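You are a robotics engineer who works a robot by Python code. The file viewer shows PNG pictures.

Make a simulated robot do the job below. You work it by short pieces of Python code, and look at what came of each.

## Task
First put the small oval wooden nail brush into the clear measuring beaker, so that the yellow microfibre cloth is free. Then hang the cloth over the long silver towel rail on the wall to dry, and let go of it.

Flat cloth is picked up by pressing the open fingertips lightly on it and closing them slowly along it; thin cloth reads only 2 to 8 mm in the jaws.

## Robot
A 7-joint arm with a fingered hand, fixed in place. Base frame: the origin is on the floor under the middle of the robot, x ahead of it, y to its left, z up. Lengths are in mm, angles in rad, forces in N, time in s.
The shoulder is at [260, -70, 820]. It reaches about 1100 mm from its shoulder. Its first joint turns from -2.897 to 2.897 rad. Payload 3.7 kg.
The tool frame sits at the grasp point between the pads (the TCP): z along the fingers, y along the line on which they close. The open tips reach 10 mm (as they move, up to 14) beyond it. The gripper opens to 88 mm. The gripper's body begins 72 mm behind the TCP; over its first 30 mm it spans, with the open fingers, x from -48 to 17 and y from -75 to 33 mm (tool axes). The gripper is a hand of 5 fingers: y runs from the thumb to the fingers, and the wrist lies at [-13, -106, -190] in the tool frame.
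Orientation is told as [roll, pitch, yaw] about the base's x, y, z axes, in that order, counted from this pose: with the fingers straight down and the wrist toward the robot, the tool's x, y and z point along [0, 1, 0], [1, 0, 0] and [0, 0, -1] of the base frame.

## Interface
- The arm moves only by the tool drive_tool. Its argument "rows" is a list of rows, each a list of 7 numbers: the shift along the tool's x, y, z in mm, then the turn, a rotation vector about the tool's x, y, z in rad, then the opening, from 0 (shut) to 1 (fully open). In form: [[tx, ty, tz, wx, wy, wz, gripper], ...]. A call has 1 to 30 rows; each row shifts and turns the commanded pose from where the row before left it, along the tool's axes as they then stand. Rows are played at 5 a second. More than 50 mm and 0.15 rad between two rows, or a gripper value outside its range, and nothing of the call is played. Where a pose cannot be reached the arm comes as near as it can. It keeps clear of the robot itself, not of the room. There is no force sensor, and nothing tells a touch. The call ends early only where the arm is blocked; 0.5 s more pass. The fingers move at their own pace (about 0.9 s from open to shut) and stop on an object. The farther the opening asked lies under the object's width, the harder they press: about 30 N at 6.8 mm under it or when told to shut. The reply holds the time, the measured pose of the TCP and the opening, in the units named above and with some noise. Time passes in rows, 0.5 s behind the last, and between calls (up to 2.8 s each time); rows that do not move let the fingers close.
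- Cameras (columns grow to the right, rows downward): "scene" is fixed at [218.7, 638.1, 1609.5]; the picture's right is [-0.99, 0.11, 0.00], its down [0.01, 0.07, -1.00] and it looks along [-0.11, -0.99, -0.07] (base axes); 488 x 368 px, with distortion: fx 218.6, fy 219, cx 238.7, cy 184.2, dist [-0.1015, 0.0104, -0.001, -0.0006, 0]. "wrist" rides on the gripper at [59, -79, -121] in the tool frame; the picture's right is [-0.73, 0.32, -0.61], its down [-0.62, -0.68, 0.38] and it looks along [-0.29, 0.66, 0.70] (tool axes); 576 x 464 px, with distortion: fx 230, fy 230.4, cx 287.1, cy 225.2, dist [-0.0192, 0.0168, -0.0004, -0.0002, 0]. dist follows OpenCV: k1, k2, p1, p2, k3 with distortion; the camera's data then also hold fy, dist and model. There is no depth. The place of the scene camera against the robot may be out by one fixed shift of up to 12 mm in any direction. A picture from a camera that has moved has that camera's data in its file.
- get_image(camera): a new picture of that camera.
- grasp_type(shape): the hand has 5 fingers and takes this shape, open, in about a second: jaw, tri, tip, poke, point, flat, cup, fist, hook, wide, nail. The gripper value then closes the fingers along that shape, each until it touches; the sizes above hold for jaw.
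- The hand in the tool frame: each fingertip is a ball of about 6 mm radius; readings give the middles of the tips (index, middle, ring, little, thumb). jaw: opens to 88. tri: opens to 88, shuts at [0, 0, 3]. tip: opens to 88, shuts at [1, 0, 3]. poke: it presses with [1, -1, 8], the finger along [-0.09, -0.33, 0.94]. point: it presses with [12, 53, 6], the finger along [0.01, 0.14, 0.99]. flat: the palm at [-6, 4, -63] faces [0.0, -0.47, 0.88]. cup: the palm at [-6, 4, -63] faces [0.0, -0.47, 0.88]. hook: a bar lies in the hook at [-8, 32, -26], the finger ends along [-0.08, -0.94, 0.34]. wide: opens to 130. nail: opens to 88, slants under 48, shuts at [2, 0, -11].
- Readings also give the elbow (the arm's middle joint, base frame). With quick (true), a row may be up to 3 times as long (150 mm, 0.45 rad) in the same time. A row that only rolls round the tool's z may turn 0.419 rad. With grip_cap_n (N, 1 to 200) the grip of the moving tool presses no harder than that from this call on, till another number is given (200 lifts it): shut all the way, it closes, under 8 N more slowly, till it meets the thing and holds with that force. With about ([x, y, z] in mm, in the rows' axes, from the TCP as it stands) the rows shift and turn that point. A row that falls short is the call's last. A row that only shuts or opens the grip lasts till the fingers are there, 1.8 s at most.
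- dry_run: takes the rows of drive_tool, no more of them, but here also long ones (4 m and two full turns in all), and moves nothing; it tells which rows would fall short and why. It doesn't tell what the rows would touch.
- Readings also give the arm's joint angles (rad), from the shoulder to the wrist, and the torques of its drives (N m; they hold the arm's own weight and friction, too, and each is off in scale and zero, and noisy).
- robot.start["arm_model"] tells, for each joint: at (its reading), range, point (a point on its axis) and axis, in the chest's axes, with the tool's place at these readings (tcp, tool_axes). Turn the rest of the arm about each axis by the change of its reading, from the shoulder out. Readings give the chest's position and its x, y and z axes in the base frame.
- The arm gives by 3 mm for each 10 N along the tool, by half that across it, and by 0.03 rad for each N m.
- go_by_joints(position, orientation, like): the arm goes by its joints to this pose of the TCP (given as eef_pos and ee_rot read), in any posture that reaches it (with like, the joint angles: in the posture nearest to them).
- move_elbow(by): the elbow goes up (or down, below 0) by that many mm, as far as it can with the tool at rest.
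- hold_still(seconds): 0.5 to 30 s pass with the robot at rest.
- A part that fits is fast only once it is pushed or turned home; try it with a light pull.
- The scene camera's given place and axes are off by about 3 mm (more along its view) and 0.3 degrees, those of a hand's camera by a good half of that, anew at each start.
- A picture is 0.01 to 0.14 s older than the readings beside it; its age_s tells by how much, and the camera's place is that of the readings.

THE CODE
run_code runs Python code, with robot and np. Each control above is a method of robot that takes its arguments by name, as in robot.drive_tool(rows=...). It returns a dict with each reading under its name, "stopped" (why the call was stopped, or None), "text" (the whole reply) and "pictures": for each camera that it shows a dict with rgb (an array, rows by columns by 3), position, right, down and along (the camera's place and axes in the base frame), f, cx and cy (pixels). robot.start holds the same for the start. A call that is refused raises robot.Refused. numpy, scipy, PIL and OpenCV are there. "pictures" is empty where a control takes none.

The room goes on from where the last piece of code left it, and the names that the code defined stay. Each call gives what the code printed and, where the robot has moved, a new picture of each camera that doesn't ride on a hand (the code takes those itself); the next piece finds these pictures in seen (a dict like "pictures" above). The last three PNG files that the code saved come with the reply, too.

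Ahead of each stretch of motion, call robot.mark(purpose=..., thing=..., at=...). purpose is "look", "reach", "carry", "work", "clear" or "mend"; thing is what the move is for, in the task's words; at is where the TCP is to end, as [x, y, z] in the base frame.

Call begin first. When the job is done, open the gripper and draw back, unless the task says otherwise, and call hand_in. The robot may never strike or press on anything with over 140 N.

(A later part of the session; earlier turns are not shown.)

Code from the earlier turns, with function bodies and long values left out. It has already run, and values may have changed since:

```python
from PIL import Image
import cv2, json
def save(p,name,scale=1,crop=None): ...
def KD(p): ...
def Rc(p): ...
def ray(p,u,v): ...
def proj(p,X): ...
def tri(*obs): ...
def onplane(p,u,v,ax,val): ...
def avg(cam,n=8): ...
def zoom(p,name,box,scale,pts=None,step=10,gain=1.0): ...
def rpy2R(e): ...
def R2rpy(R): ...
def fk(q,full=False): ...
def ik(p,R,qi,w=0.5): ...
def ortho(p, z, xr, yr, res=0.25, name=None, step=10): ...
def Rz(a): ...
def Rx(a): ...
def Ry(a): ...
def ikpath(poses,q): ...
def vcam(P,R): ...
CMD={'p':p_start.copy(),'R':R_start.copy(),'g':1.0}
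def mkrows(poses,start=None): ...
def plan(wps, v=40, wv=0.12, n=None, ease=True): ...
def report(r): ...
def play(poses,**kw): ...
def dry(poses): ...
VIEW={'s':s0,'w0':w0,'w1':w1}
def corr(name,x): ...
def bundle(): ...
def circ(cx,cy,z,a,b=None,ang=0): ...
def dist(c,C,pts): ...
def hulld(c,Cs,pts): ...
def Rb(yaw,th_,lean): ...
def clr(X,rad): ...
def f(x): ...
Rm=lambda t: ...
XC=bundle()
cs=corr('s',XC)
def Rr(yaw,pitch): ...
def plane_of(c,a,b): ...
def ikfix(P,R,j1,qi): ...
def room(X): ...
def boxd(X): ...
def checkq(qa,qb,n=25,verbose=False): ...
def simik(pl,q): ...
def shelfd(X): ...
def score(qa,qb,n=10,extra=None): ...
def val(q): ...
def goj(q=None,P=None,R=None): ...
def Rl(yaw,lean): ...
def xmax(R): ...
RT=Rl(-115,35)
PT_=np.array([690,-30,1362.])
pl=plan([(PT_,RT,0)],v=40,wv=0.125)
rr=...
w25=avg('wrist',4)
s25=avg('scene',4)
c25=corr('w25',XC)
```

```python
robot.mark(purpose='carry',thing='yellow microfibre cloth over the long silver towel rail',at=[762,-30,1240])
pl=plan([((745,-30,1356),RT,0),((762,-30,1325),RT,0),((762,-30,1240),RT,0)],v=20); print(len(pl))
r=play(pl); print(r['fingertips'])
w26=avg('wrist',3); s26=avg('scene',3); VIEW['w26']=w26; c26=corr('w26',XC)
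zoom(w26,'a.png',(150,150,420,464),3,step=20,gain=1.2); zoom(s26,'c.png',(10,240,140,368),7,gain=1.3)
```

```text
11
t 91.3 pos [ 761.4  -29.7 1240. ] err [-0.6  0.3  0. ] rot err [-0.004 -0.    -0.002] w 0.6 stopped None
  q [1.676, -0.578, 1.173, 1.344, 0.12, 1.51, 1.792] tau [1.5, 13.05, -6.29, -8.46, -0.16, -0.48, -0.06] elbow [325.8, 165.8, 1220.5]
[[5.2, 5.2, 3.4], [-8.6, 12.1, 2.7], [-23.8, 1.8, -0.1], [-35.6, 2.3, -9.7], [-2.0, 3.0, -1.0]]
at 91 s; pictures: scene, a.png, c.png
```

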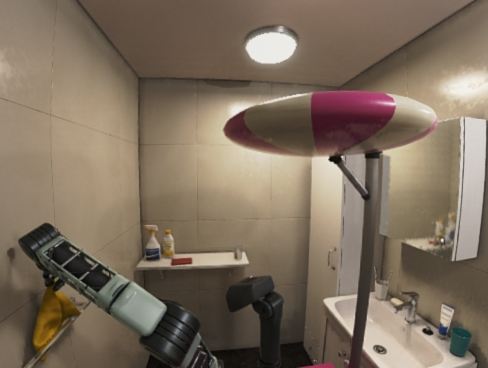

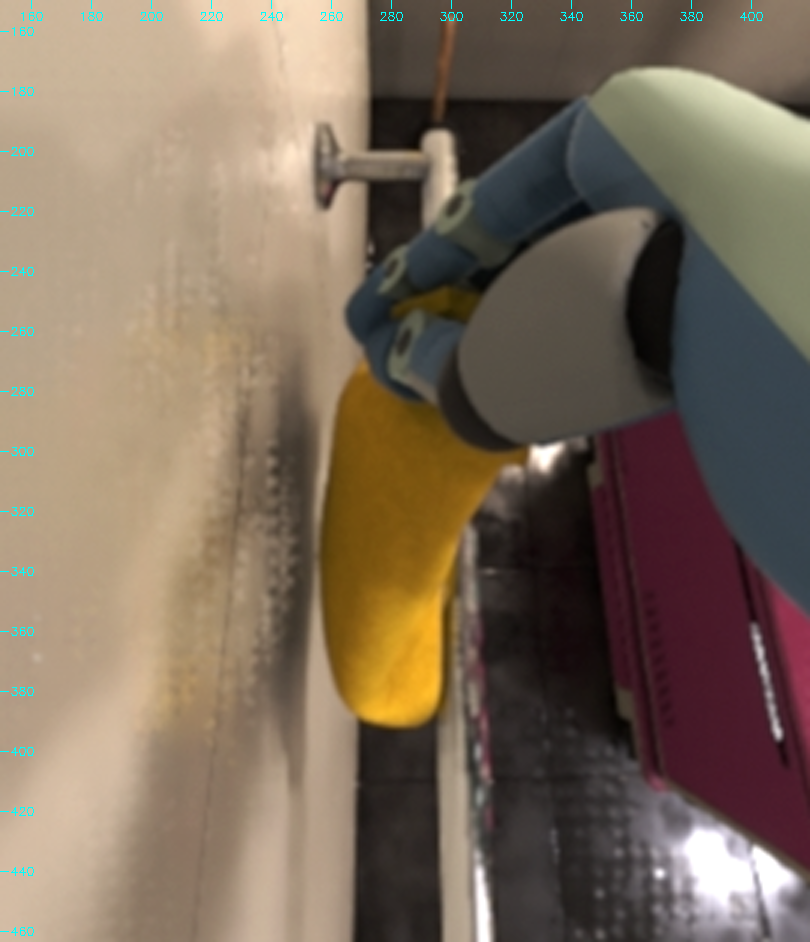

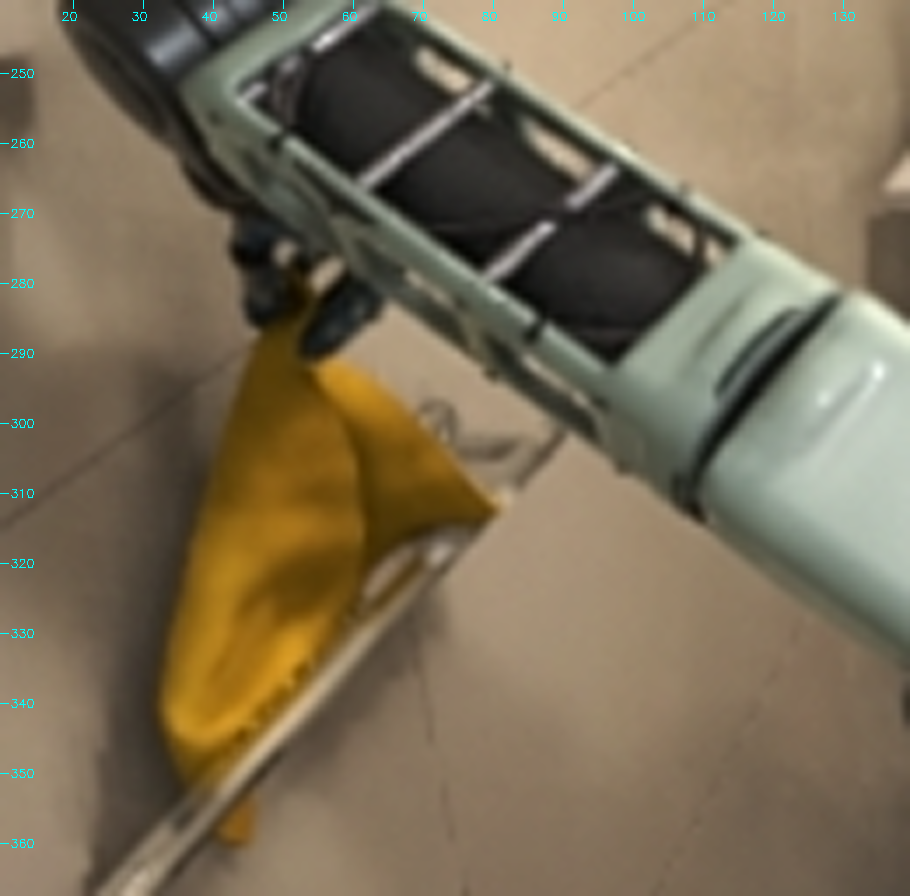

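```python
robot.mark(purpose='work',thing='yellow microfibre cloth over the long silver towel rail',at=[648,-30,1105])
RT2=Rl(-110,45)
pl=plan([((760,-30,1185),RT,0),((725,-30,1166),Rl(-114,38),0),((678,-30,1145),Rl(-112,42),0),((648,-30,1105),RT2,0)],v=18); print(len(pl))
rr=robot.dry_run(rows=mkrows(pl)); print(rr['text'])
if 'every row is in reach' in rr['text']:
    r=play(pl); print(r['fingertips'])
    w27=avg('wrist',3); s27=avg('scene',3); VIEW['w27']=w27; c27=corr('w27',XC)
    zoom(w27,'a.png',(60,130,400,464),3,step=20,gain=1.2); zoom(s27,'c.png',(10,260,140,368),7,gain=1.3)
```

```text
13
every row is in reach
fingertips at the last pose, as now bent (base frame): [[653.0, -36.0, 1104.0], [641.0, -38.0, 1094.0], [632.0, -24.0, 1089.0], [617.0, -21.0, 1088.0], [645.0, -32.0, 1104.0]]
t 94.8 pos [ 647.6  -29.8 1105.6] err [-0.4  0.2  0.6] rot err [-0.  0. -0.] w 0.7 stopped None
  q [1.262, -0.895, 0.775, 2.04, 0.304, 1.059, 1.644] tau [2.28, 15.08, -6.84, -9.96, -0.08, -0.48, 0.0] elbow [183.7, 268.2, 1134.1]
[[5.2, 5.2, 3.4], [-8.4, 10.6, 3.1], [-23.8, 1.8, -0.1], [-35.6, 2.3, -9.7], [-2.0, 3.0, -1.0]]
at 95 s; pictures: scene, a.png, c.png
```

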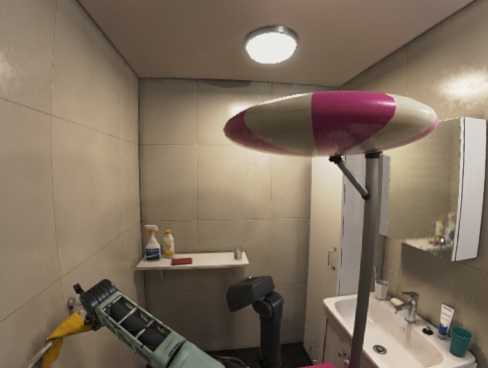

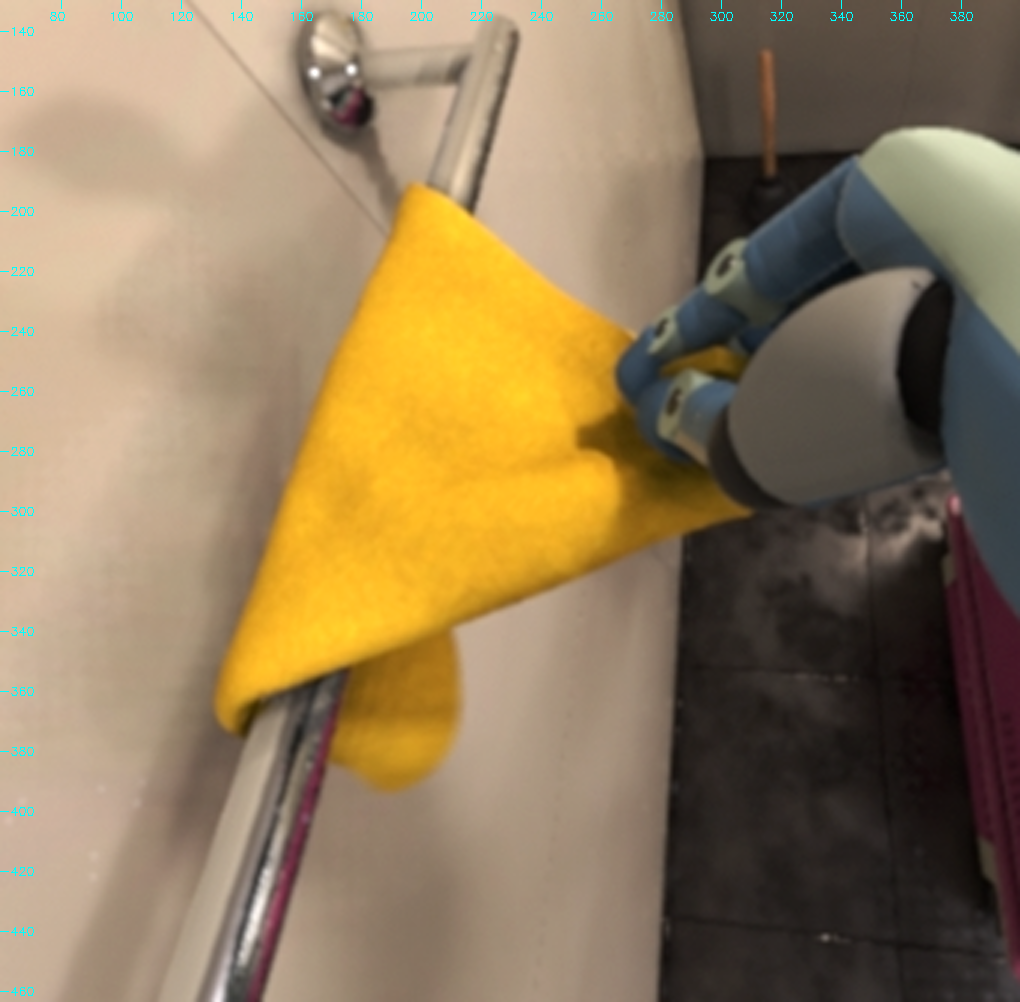

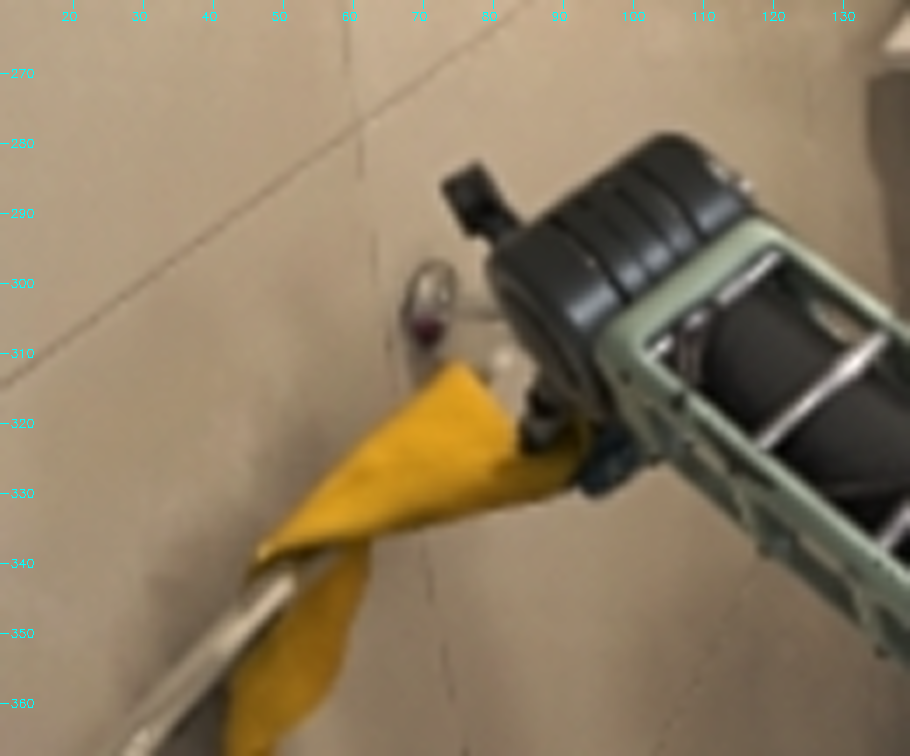

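```python
w27=avg('wrist',8); s27=avg('scene',8); VIEW['w27']=w27; c27=corr('w27',XC)
print(c27['position'])
for nm,a,b in [('-y crossing',(75.7,311.7),(198,191)),('+y crossing',(46,340),(133,364)),('mount',(71,303),(170,153))]:
    print(nm,tri((cs,*a),(c27,*b)))
for uv in [(190,393),(213,362),(172,384),(210,341)]:
    print(uv,[onplane(c27,*uv,0,x).round().tolist() for x in (720,740,760,780)],[proj(cs,onplane(c27,*uv,0,x))[0].round().tolist() for x in (720,740,760,780)])
for uv in [(222,150),(208,195),(165,355),(130,460)]: print('rail',onplane(c27,*uv,2,1074))
g=dict(c27); g['rgb']=np.clip(w27['rgb']*1.1,0,255).astype(np.uint8)
ortho(g,1085,(590,800),(-200,80),0.3,'b.png',20)
zoom(s27,'c.png',(30,300,110,368),12,gain=1.5)
```

```text
[ 622.211   26.999 1247.624]
-y crossing (array([ 735.271, -114.516, 1085.431]), [4.5, 4.5])
+y crossing (array([ 744.91 ,   32.435, 1082.865]), [1.8, 1.8])
mount (array([ 780.514, -163.595, 1090.998]), [3.3, 3.3])
(190, 393) [[720.0, 50.0, 1047.0], [740.0, 54.0, 1006.0], [760.0, 59.0, 965.0], [780.0, 63.0, 924.0]] [[52.0, 354.0], [47.0, 366.0], [43.0, 377.0], [39.0, 388.0]]
(213, 362) [[720.0, 29.0, 1015.0], [740.0, 30.0, 968.0], [760.0, 30.0, 920.0], [780.0, 30.0, 873.0]] [[57.0, 357.0], [54.0, 369.0], [51.0, 381.0], [48.0, 392.0]]
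(172, 384) [[720.0, 42.0, 1075.0], [740.0, 46.0, 1040.0], [760.0, 49.0, 1005.0], [780.0, 52.0, 970.0]] [[51.0, 345.0], [47.0, 354.0], [42.0, 364.0], [38.0, 374.0]]
(210, 341) [[720.0, 13.0, 1031.0], [740.0, 10.0, 987.0], [760.0, 8.0, 942.0], [780.0, 5.0, 898.0]] [[60.0, 350.0], [57.0, 360.0], [54.0, 370.0], [52.0, 379.0]]
rail [ 735.199 -185.793 1074.   ]
rail [ 735.65  -117.811 1074.   ]
rail [ 731.802   26.427 1074.   ]
rail [ 733.736   78.908 1074.   ]
at 97 s; pictures: b.png, c.png
```

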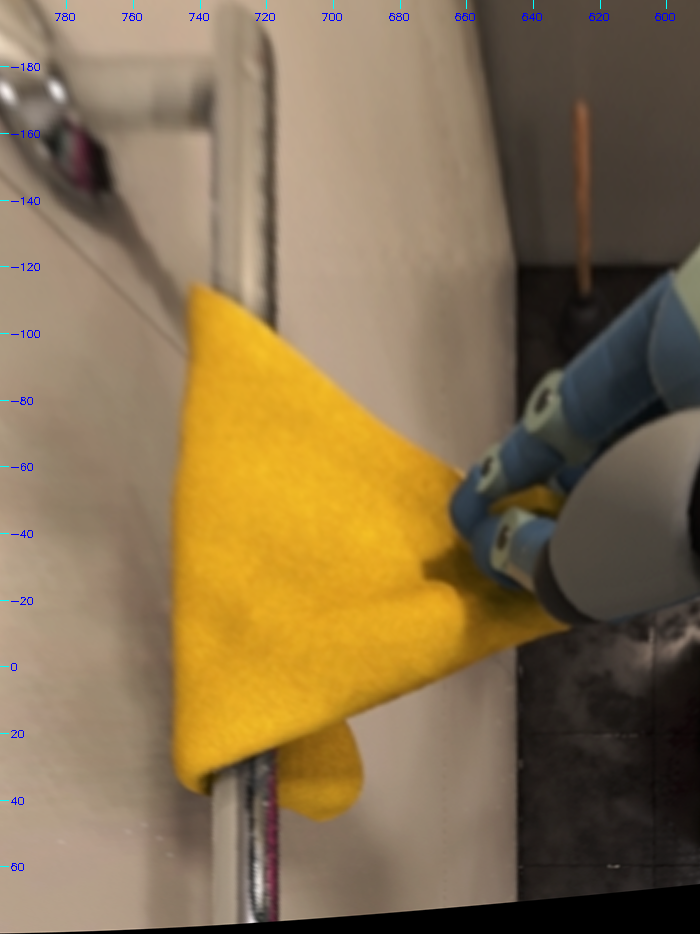

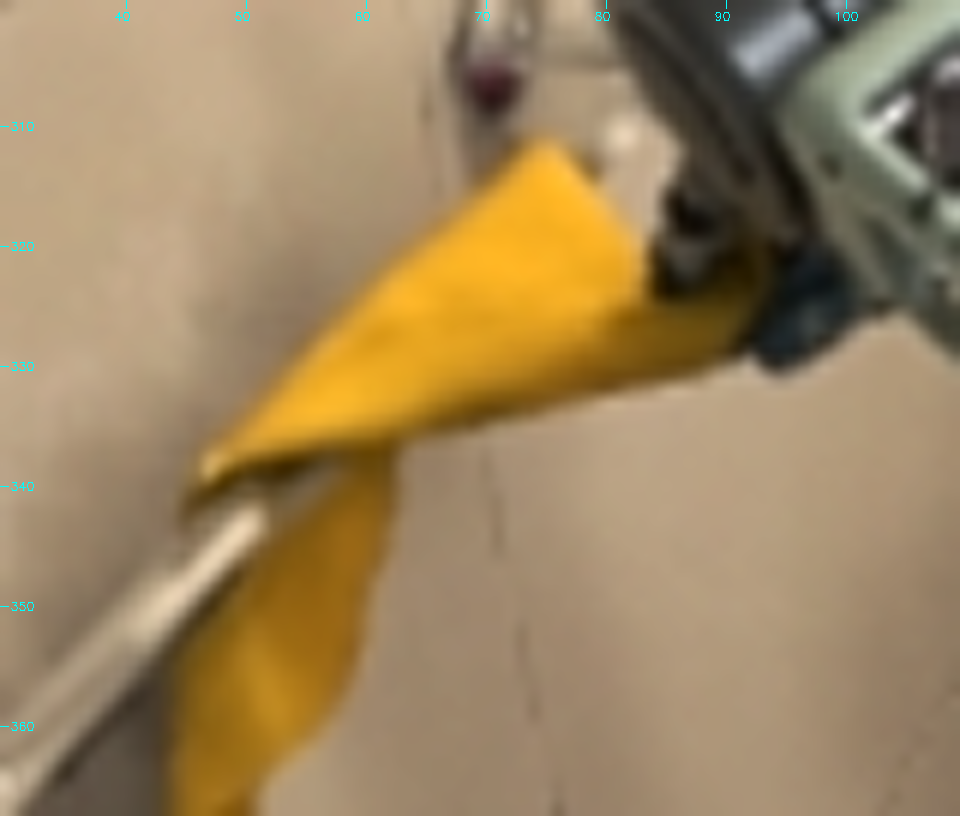

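```python
robot.mark(purpose='work',thing='yellow microfibre cloth over the long silver towel rail',at=[683,-30,1040])
pl=plan([((649,-30,1082),RT2,0),((662,-30,1058),RT2,0),((683,-30,1040),RT2,0)],v=11); print(len(pl))
rr=robot.dry_run(rows=mkrows(pl)); print(rr['text'])
if 'every row is in reach' in rr['text']:
    r=play(pl); print(r['fingertips'])
    w28=avg('wrist',3); s28=avg('scene',3); VIEW['w28']=w28; c28=corr('w28',XC)
    zoom(w28,'a.png',(20,40,420,464),2.5,step=20,gain=1.2); zoom(s28,'c.png',(10,280,120,368),9,gain=1.4)
```

```text
10
every row is in reach
fingertips at the last pose, as now bent (base frame): [[688.0, -36.0, 1039.0], [676.0, -37.0, 1029.0], [667.0, -24.0, 1024.0], [652.0, -21.0, 1023.0], [680.0, -32.0, 1038.0]]
t 99.3 pos [ 681.6  -30.3 1039.6] err [-1.4 -0.3 -0.4] rot err [-0.001  0.002 -0.002] w 0.7 stopped None
  q [1.347, -0.922, 0.915, 2.129, 0.401, 0.93, 1.646] tau [1.62, 15.85, -7.37, -9.43, 0.08, -0.68, -0.04] elbow [212.1, 284.8, 1123.3]
[[5.2, 5.2, 3.4], [-8.4, 10.6, 3.1], [-23.8, 1.8, -0.1], [-35.6, 2.3, -9.7], [-2.0, 3.0, -1.0]]
at 99 s; pictures: scene, a.png, c.png
```

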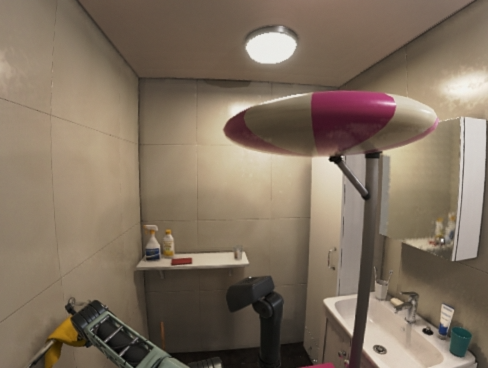

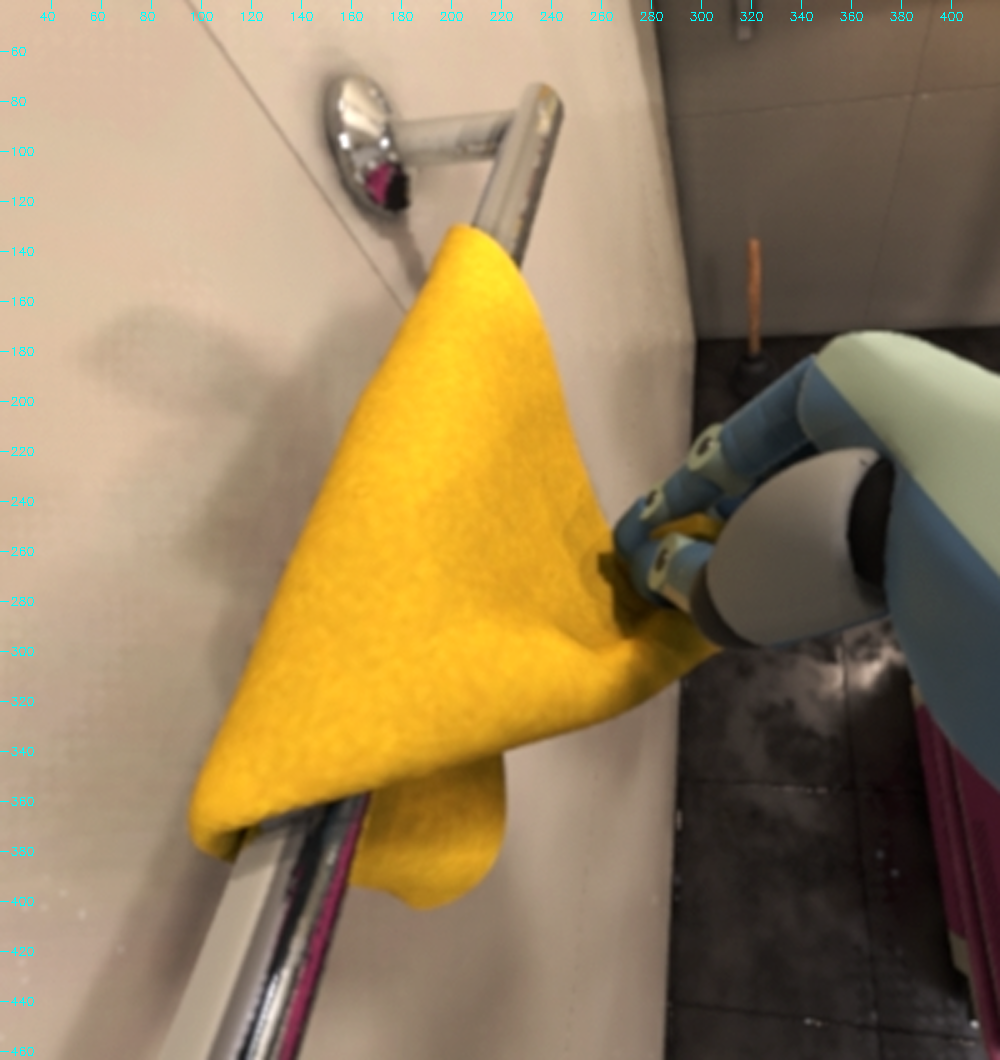

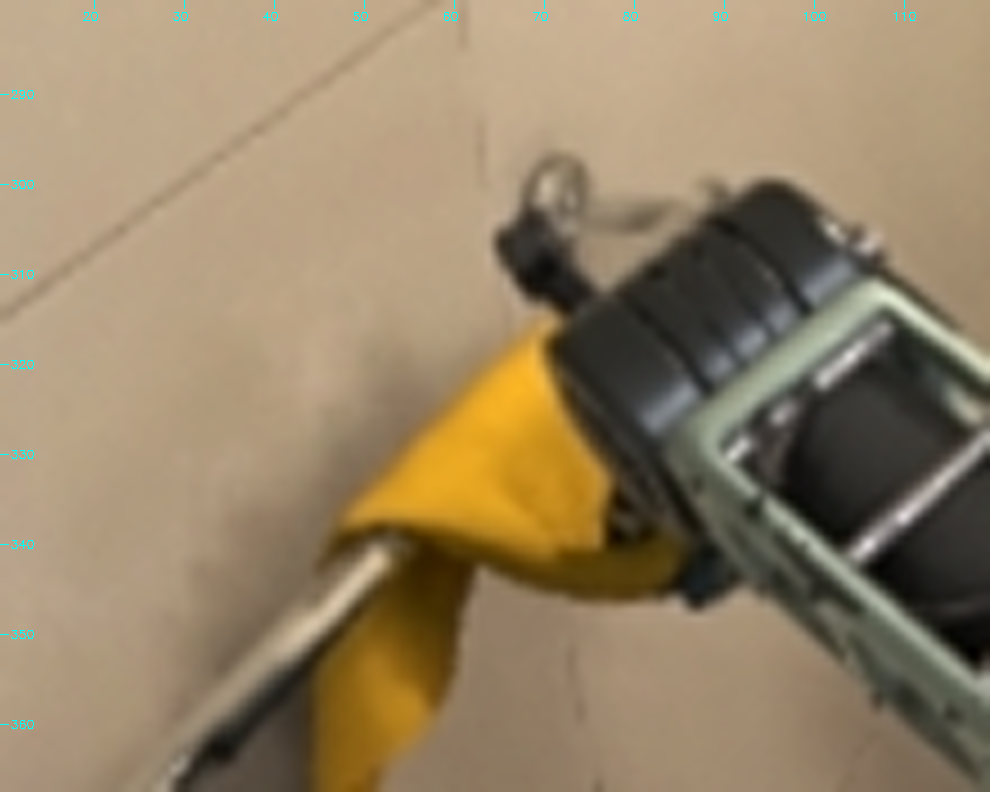

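```python
pl=[((683,-30,1036),RT2,0),((682,-30,1030),RT2,0),((682,-30,1026),RT2,0),((682,-30,1024),RT2,0)]
r=play(pl); print(r['fingertips'])
w29=avg('wrist',3); s29=avg('scene',3); VIEW['w29']=w29; c29=corr('w29',XC)
zoom(w29,'a.png',(20,40,420,464),2.5,step=20,gain=1.2); zoom(s29,'c.png',(10,280,120,368),9,gain=1.4)
```

```text
t 100.5 pos [ 681.3  -29.7 1022.9] err [-0.7  0.3 -1.1] rot err [-0.001  0.002 -0.002] w 0.7 stopped None
  q [1.344, -0.929, 0.934, 2.164, 0.414, 0.899, 1.649] tau [1.64, 15.05, -7.68, -9.07, 0.12, -0.67, -0.08] elbow [211.1, 286.6, 1116.4]
[[5.2, 5.2, 3.4], [-8.4, 10.6, 3.1], [-23.8, 1.8, -0.1], [-35.6, 2.3, -9.7], [-2.0, 3.0, -1.0]]
at 101 s; pictures: scene, a.png, c.png
```

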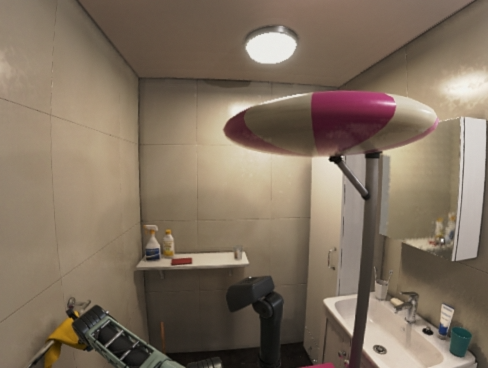

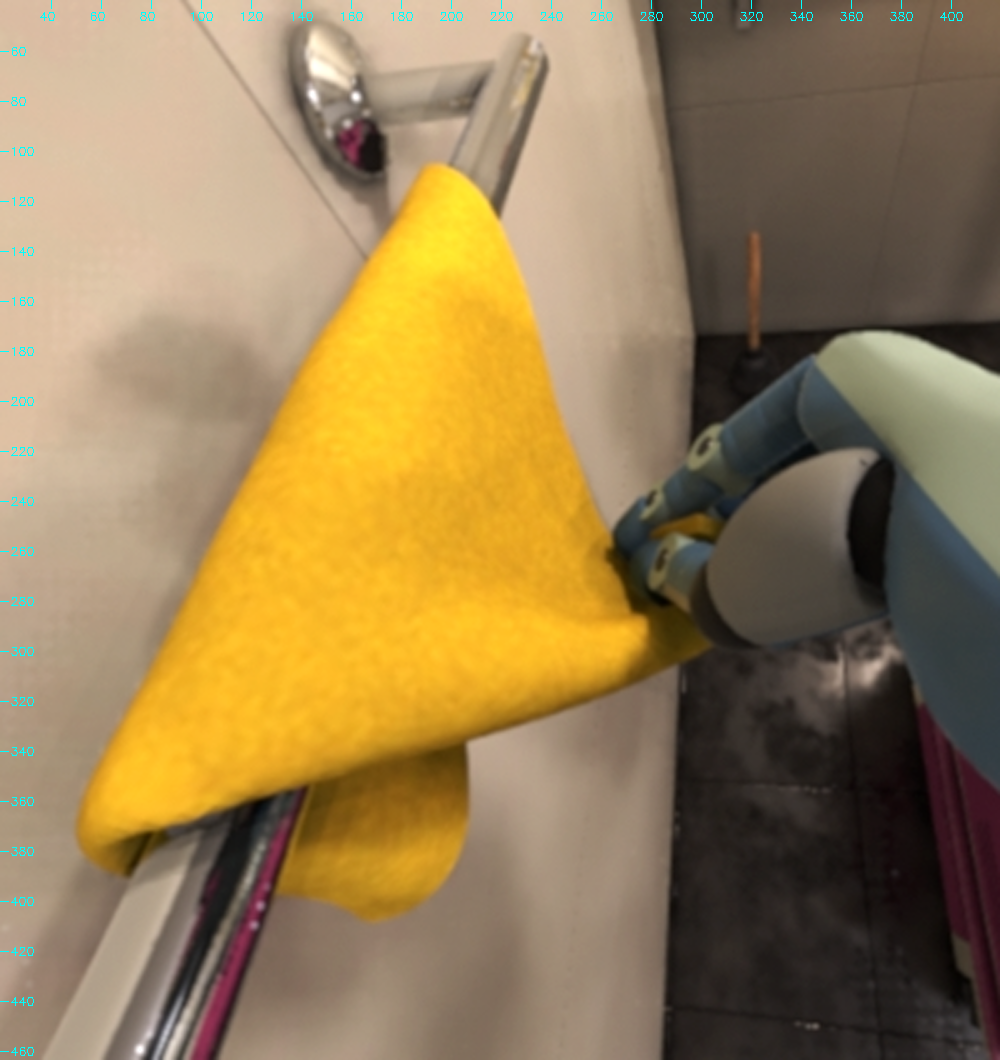

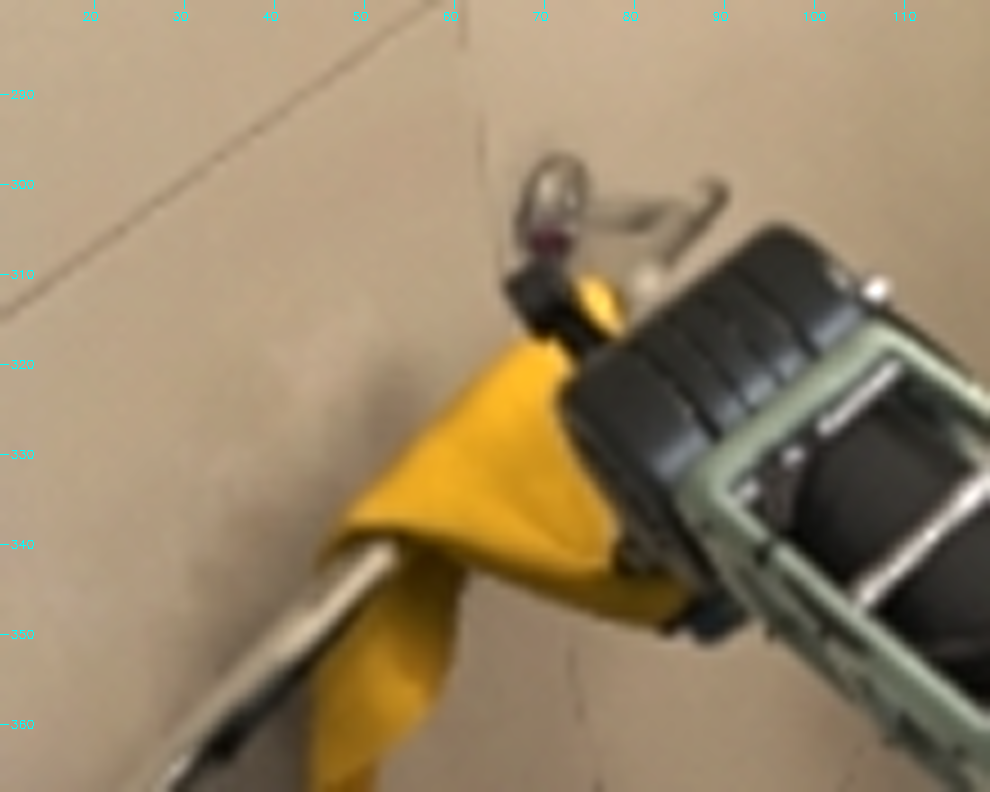

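```python
w29=avg('wrist',8); s29=avg('scene',8); VIEW['w29']=w29; c29=corr('w29',XC)
print(c27['position'],c28['position'],c29['position'])
print('tip',tri((c27,190,393),(c28,190,403),(c29,170,408)))
print('notch',tri((c27,179,386),(c28,176,395),(c29,153,400)))
print('bulge',tri((c27,213,362),(c28,222,365),(c29,207,365)))
print('-y crossing',tri((c27,203,191),(c28,207,130),(c29,196,105)))
print('rail end',tri((c27,226,138),(c28,238,76),(c29,231,56)))
zoom(w29,'a.png',(90,320,230,430),8,gain=1.5); zoom(w28,'b.png',(110,320,250,430),8,gain=1.5); zoom(w27,'c.png',(120,320,260,430),8,gain=1.5)
```

```text
[ 622.211   26.999 1247.624] [ 658.217   25.994 1181.027] [ 655.408   24.997 1165.02 ]
tip (array([748.688,  53.596, 991.828]), [2.8, 1.1, 1.8])
notch (array([ 749.372,   47.303, 1012.723]), [2.0, 1.0, 1.2])
bulge (array([ 726.996,   28.793, 1001.015]), [1.0, 0.2, 0.9])
-y crossing (array([ 731.997, -109.743, 1089.564]), [0.3, 2.0, 1.7])
rail end (array([ 729.116, -197.747, 1080.858]), [1.0, 0.6, 1.4])
at 101 s; pictures: a.png, b.png, c.png
```

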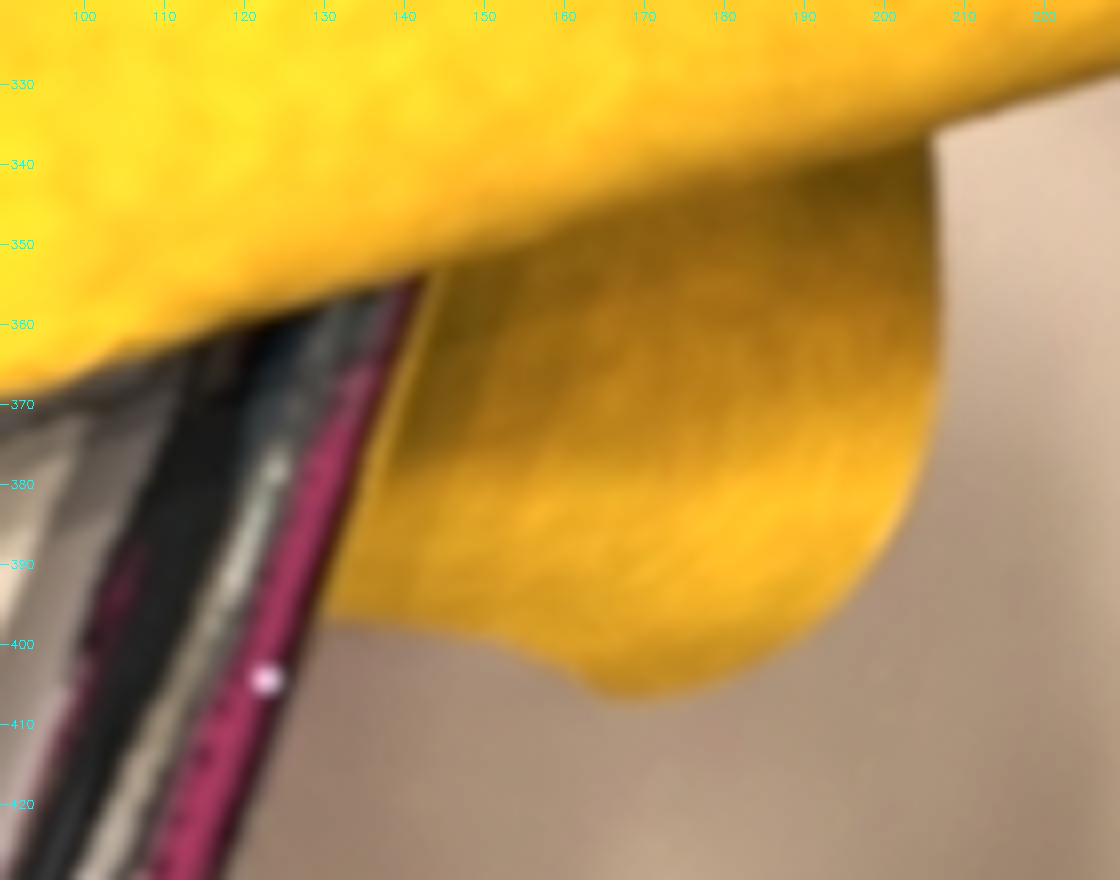

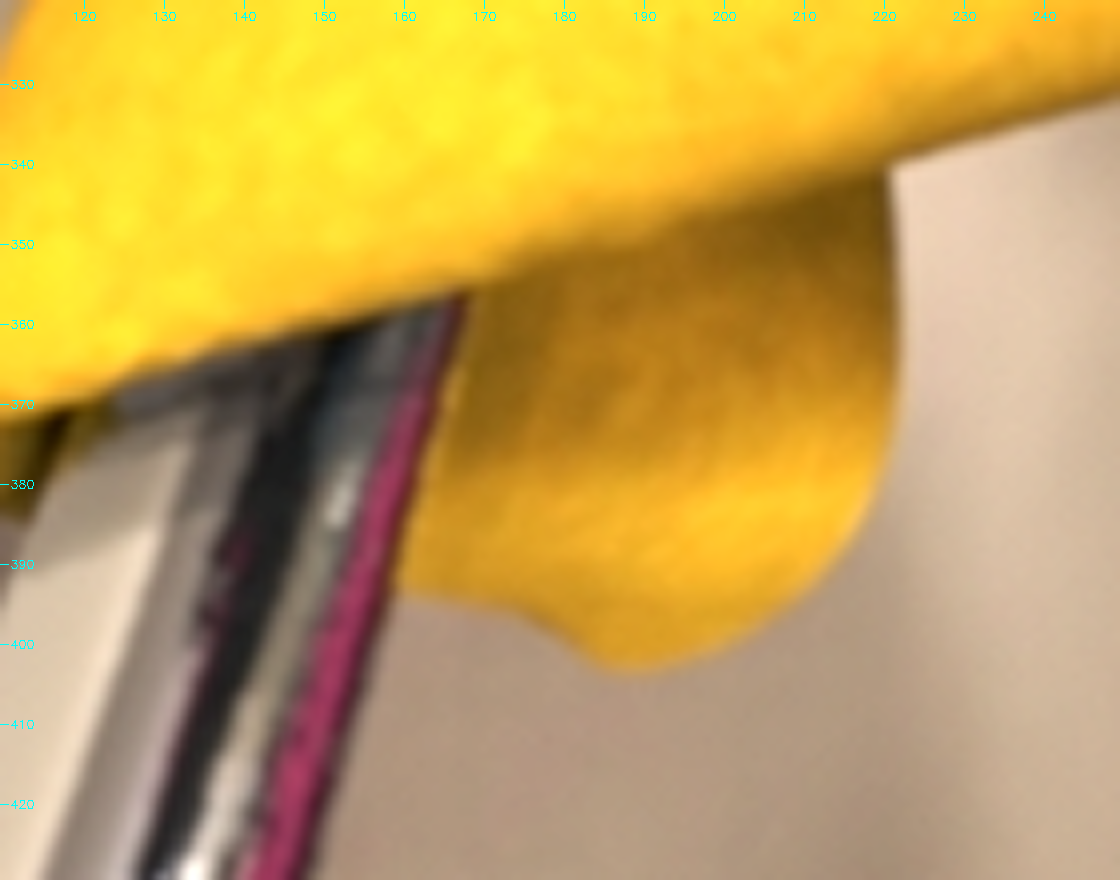

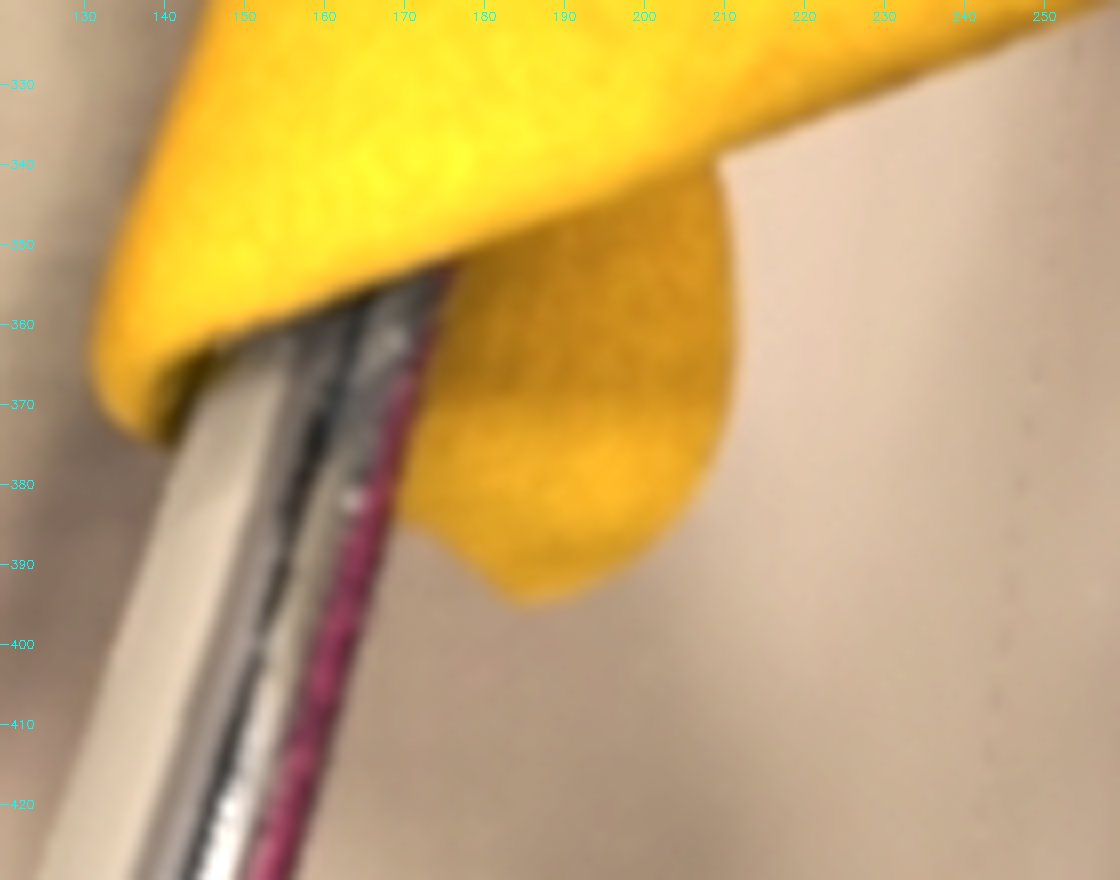

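```python
robot.mark(purpose='clear',thing='yellow microfibre cloth',at=[590,-20,1090])
P=CMD['p']
r=play([(P,RT2,g) for g in (0.08,0.15,0.22,0.30,0.38,0.45)]); print(r['fingertips'])
w30=avg('wrist',1); s30=avg('scene',2)
zoom(w30,'a.png',(20,40,420,464),2.5,step=20,gain=1.2); zoom(s30,'c.png',(10,280,120,368),9,gain=1.4)
```

```text
t 104.2 pos [ 681.2  -29.7 1023. ] err [-0.8  0.3 -1. ] rot err [-0.001  0.002 -0.002] w 36.0 stopped None
  q [1.344, -0.929, 0.934, 2.164, 0.414, 0.899, 1.649] tau [1.79, 15.51, -7.37, -9.36, -0.01, -0.58, -0.04] elbow [211.1, 286.6, 1116.4]
[[5.6, 25.6, 4.3], [-10.1, 24.6, 4.2], [-22.8, 26.2, -0.3], [-35.9, 26.5, -10.0], [-0.1, -26.3, 2.3]]
at 104 s; pictures: scene, a.png, c.png
```

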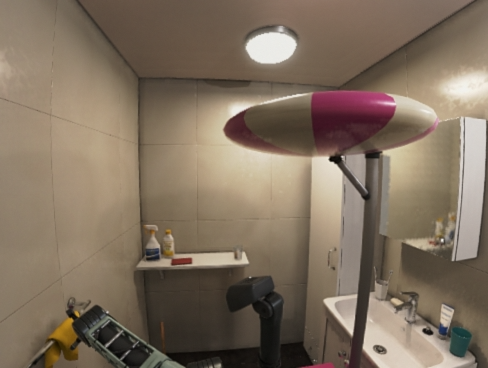

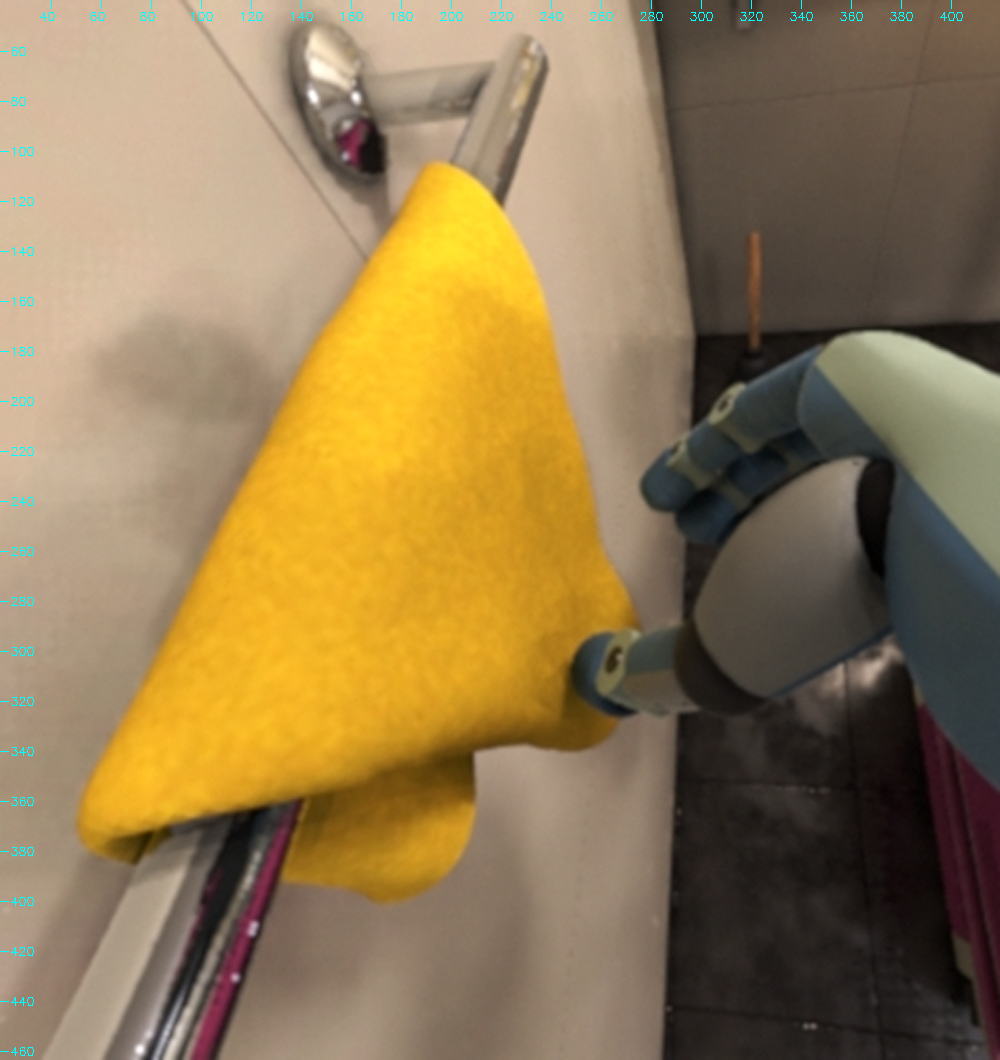

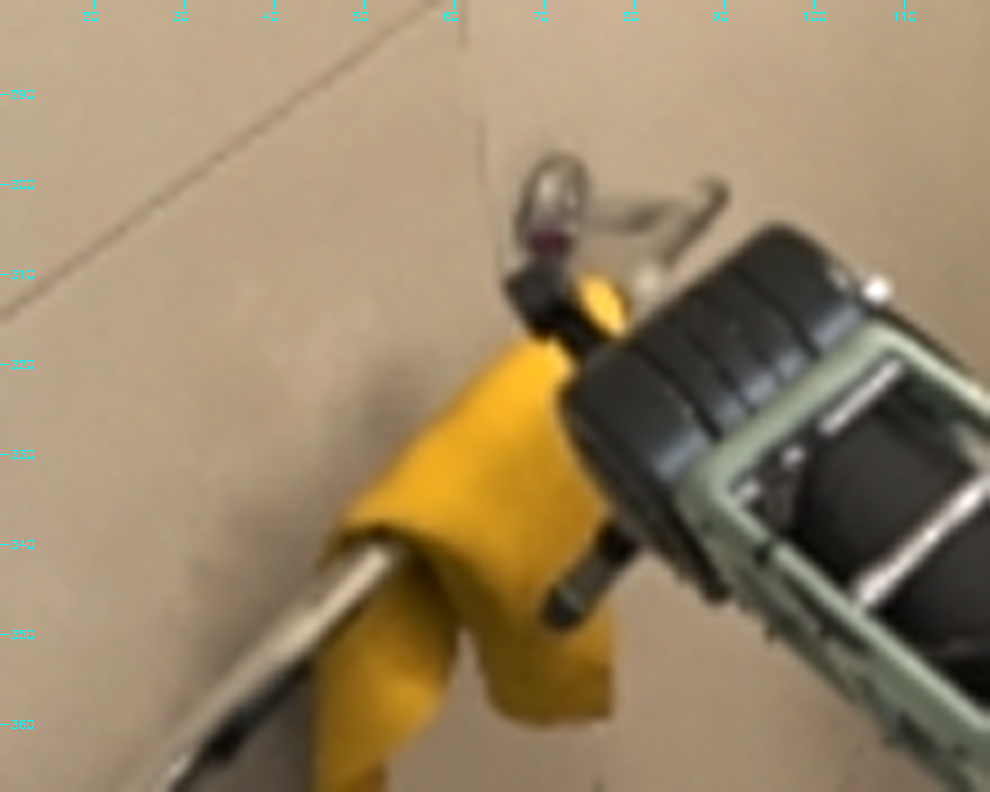

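```python
def ymask(p):
    hsv=cv2.cvtColor(p['rgb'],cv2.COLOR_RGB2HSV); return (hsv[...,0]>14)&(hsv[...,0]<32)&(hsv[...,1]>170)
wa=avg('wrist',3)
r=robot.hold_still(seconds=2); report(r)
wb=avg('wrist',3); sb=avg('scene',3)
ma,mb,m0=ymask(wa),ymask(wb),ymask(w30); print(m0.sum(),ma.sum(),mb.sum(),(m0^ma).sum(),(ma^mb).sum())
ov=np.dstack([m0,ma,mb]).astype(np.uint8)*255; Image.fromarray(ov).resize((1152,928),Image.NEAREST).save('b.png')
zoom(wb,'a.png',(20,40,420,464),2.5,step=20,gain=1.2)
```

```text
t 106.2 pos [ 681.2  -29.7 1023. ] err [-0.8  0.3 -1. ] rot err [-0.001  0.001 -0.   ] w 36.0 stopped None
  q [1.344, -0.929, 0.934, 2.164, 0.414, 0.899, 1.649] tau [2.11, 15.39, -7.64, -9.21, 0.02, -0.6, -0.07] elbow [211.1, 286.6, 1116.4]
35133 35090 35107 57 53
at 106 s; pictures: scene, b.png, a.png
```

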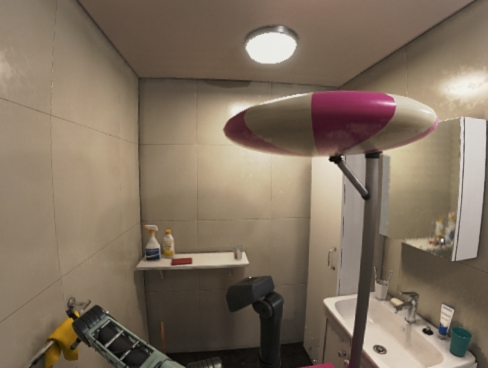

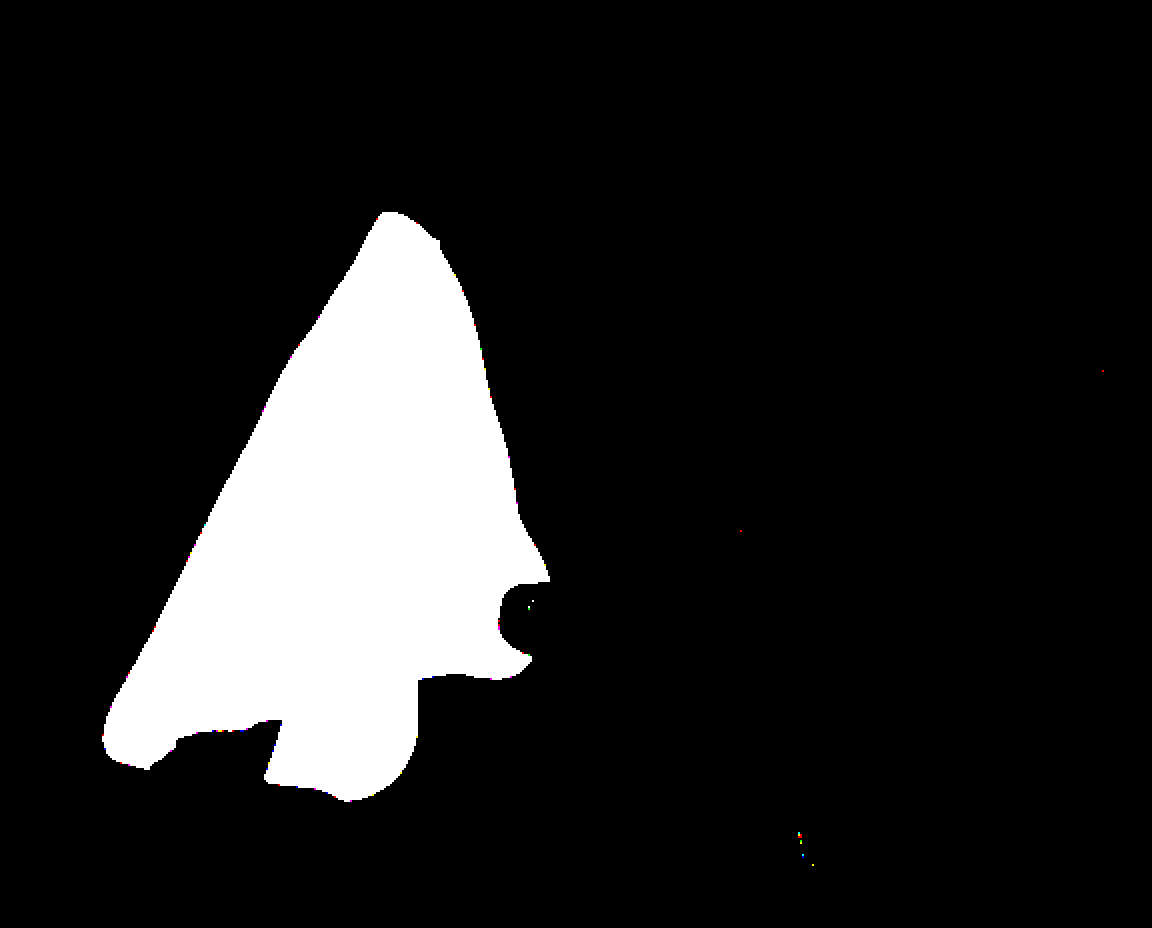

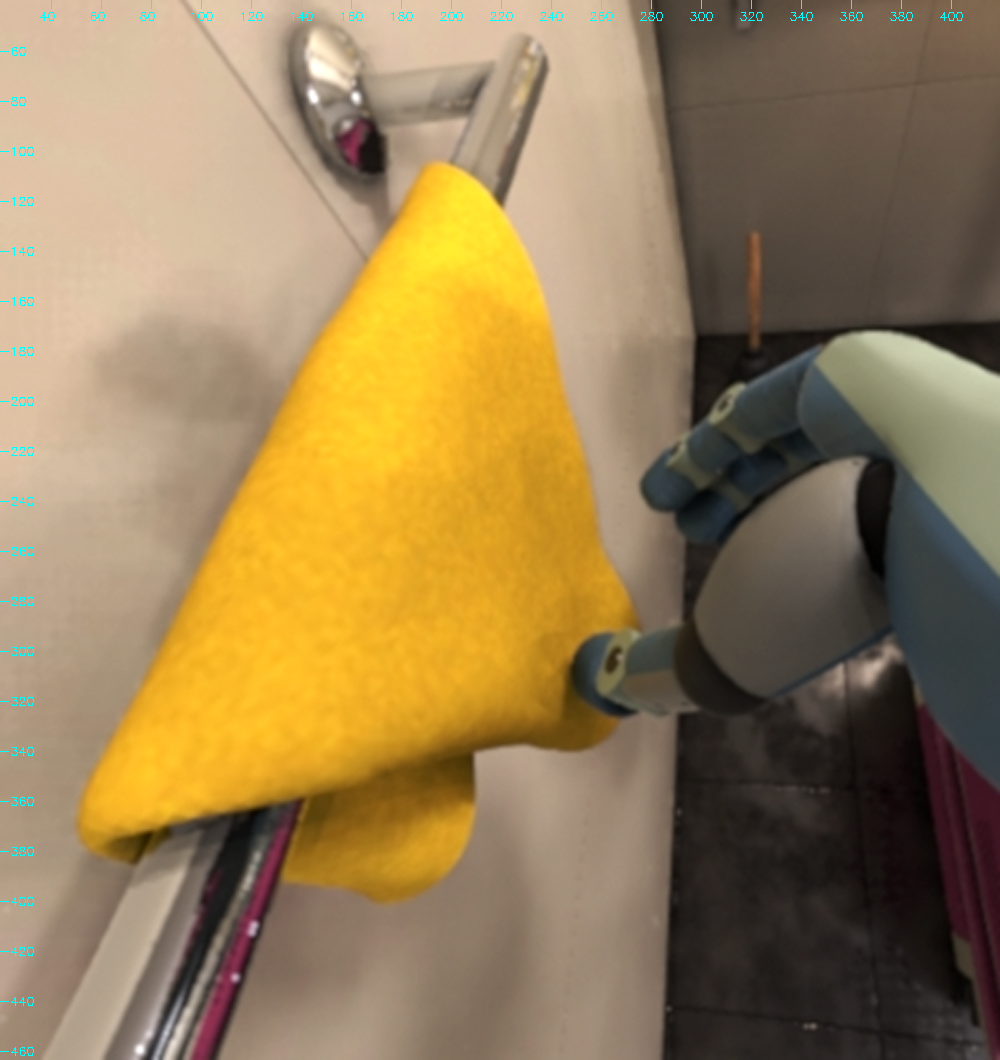

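```python
robot.mark(purpose='clear',thing='yellow microfibre cloth',at=[575,-40,1120])
pl=plan([((650,-30,1046),RT2,0.45),((575,-40,1120),Rl(-108,40),1.0)],v=26)
rr=robot.dry_run(rows=mkrows(pl)); print(rr['text'])
if 'every row is in reach' in rr['text']:
    r=play(pl); print(r['fingertips'])
    w31=avg('wrist',4); s31=avg('scene',4)
    save(w31,'w.png',2); zoom(s31,'c.png',(10,280,120,368),9,gain=1.4); zoom(s31,'b.png',(128,215,258,280),9)
```

```text
every row is in reach
fingertips at the last pose, as now bent (base frame): [[575.0, -65.0, 1115.0], [564.0, -61.0, 1106.0], [552.0, -58.0, 1101.0], [536.0, -55.0, 1100.0], [583.0, -15.0, 1123.0]]
t 108.8 pos [ 575.6  -39.3 1119.2] err [ 0.6  0.7 -0.8] rot err [ 0.     0.001 -0.003] w 82.3 stopped None
  q [1.276, -1.005, 0.599, 2.075, 0.332, 1.21, 1.391] tau [1.96, 16.33, -5.68, -9.17, 0.09, -0.69, -0.01] elbow [173.1, 295.3, 1095.9]
[[5.0, 47.7, 3.2], [-9.1, 49.8, 2.9], [-22.8, 49.4, 0.3], [-36.1, 47.4, -15.3], [-0.5, -50.9, 1.5]]
at 109 s; pictures: scene, w.png, c.png, b.png
```

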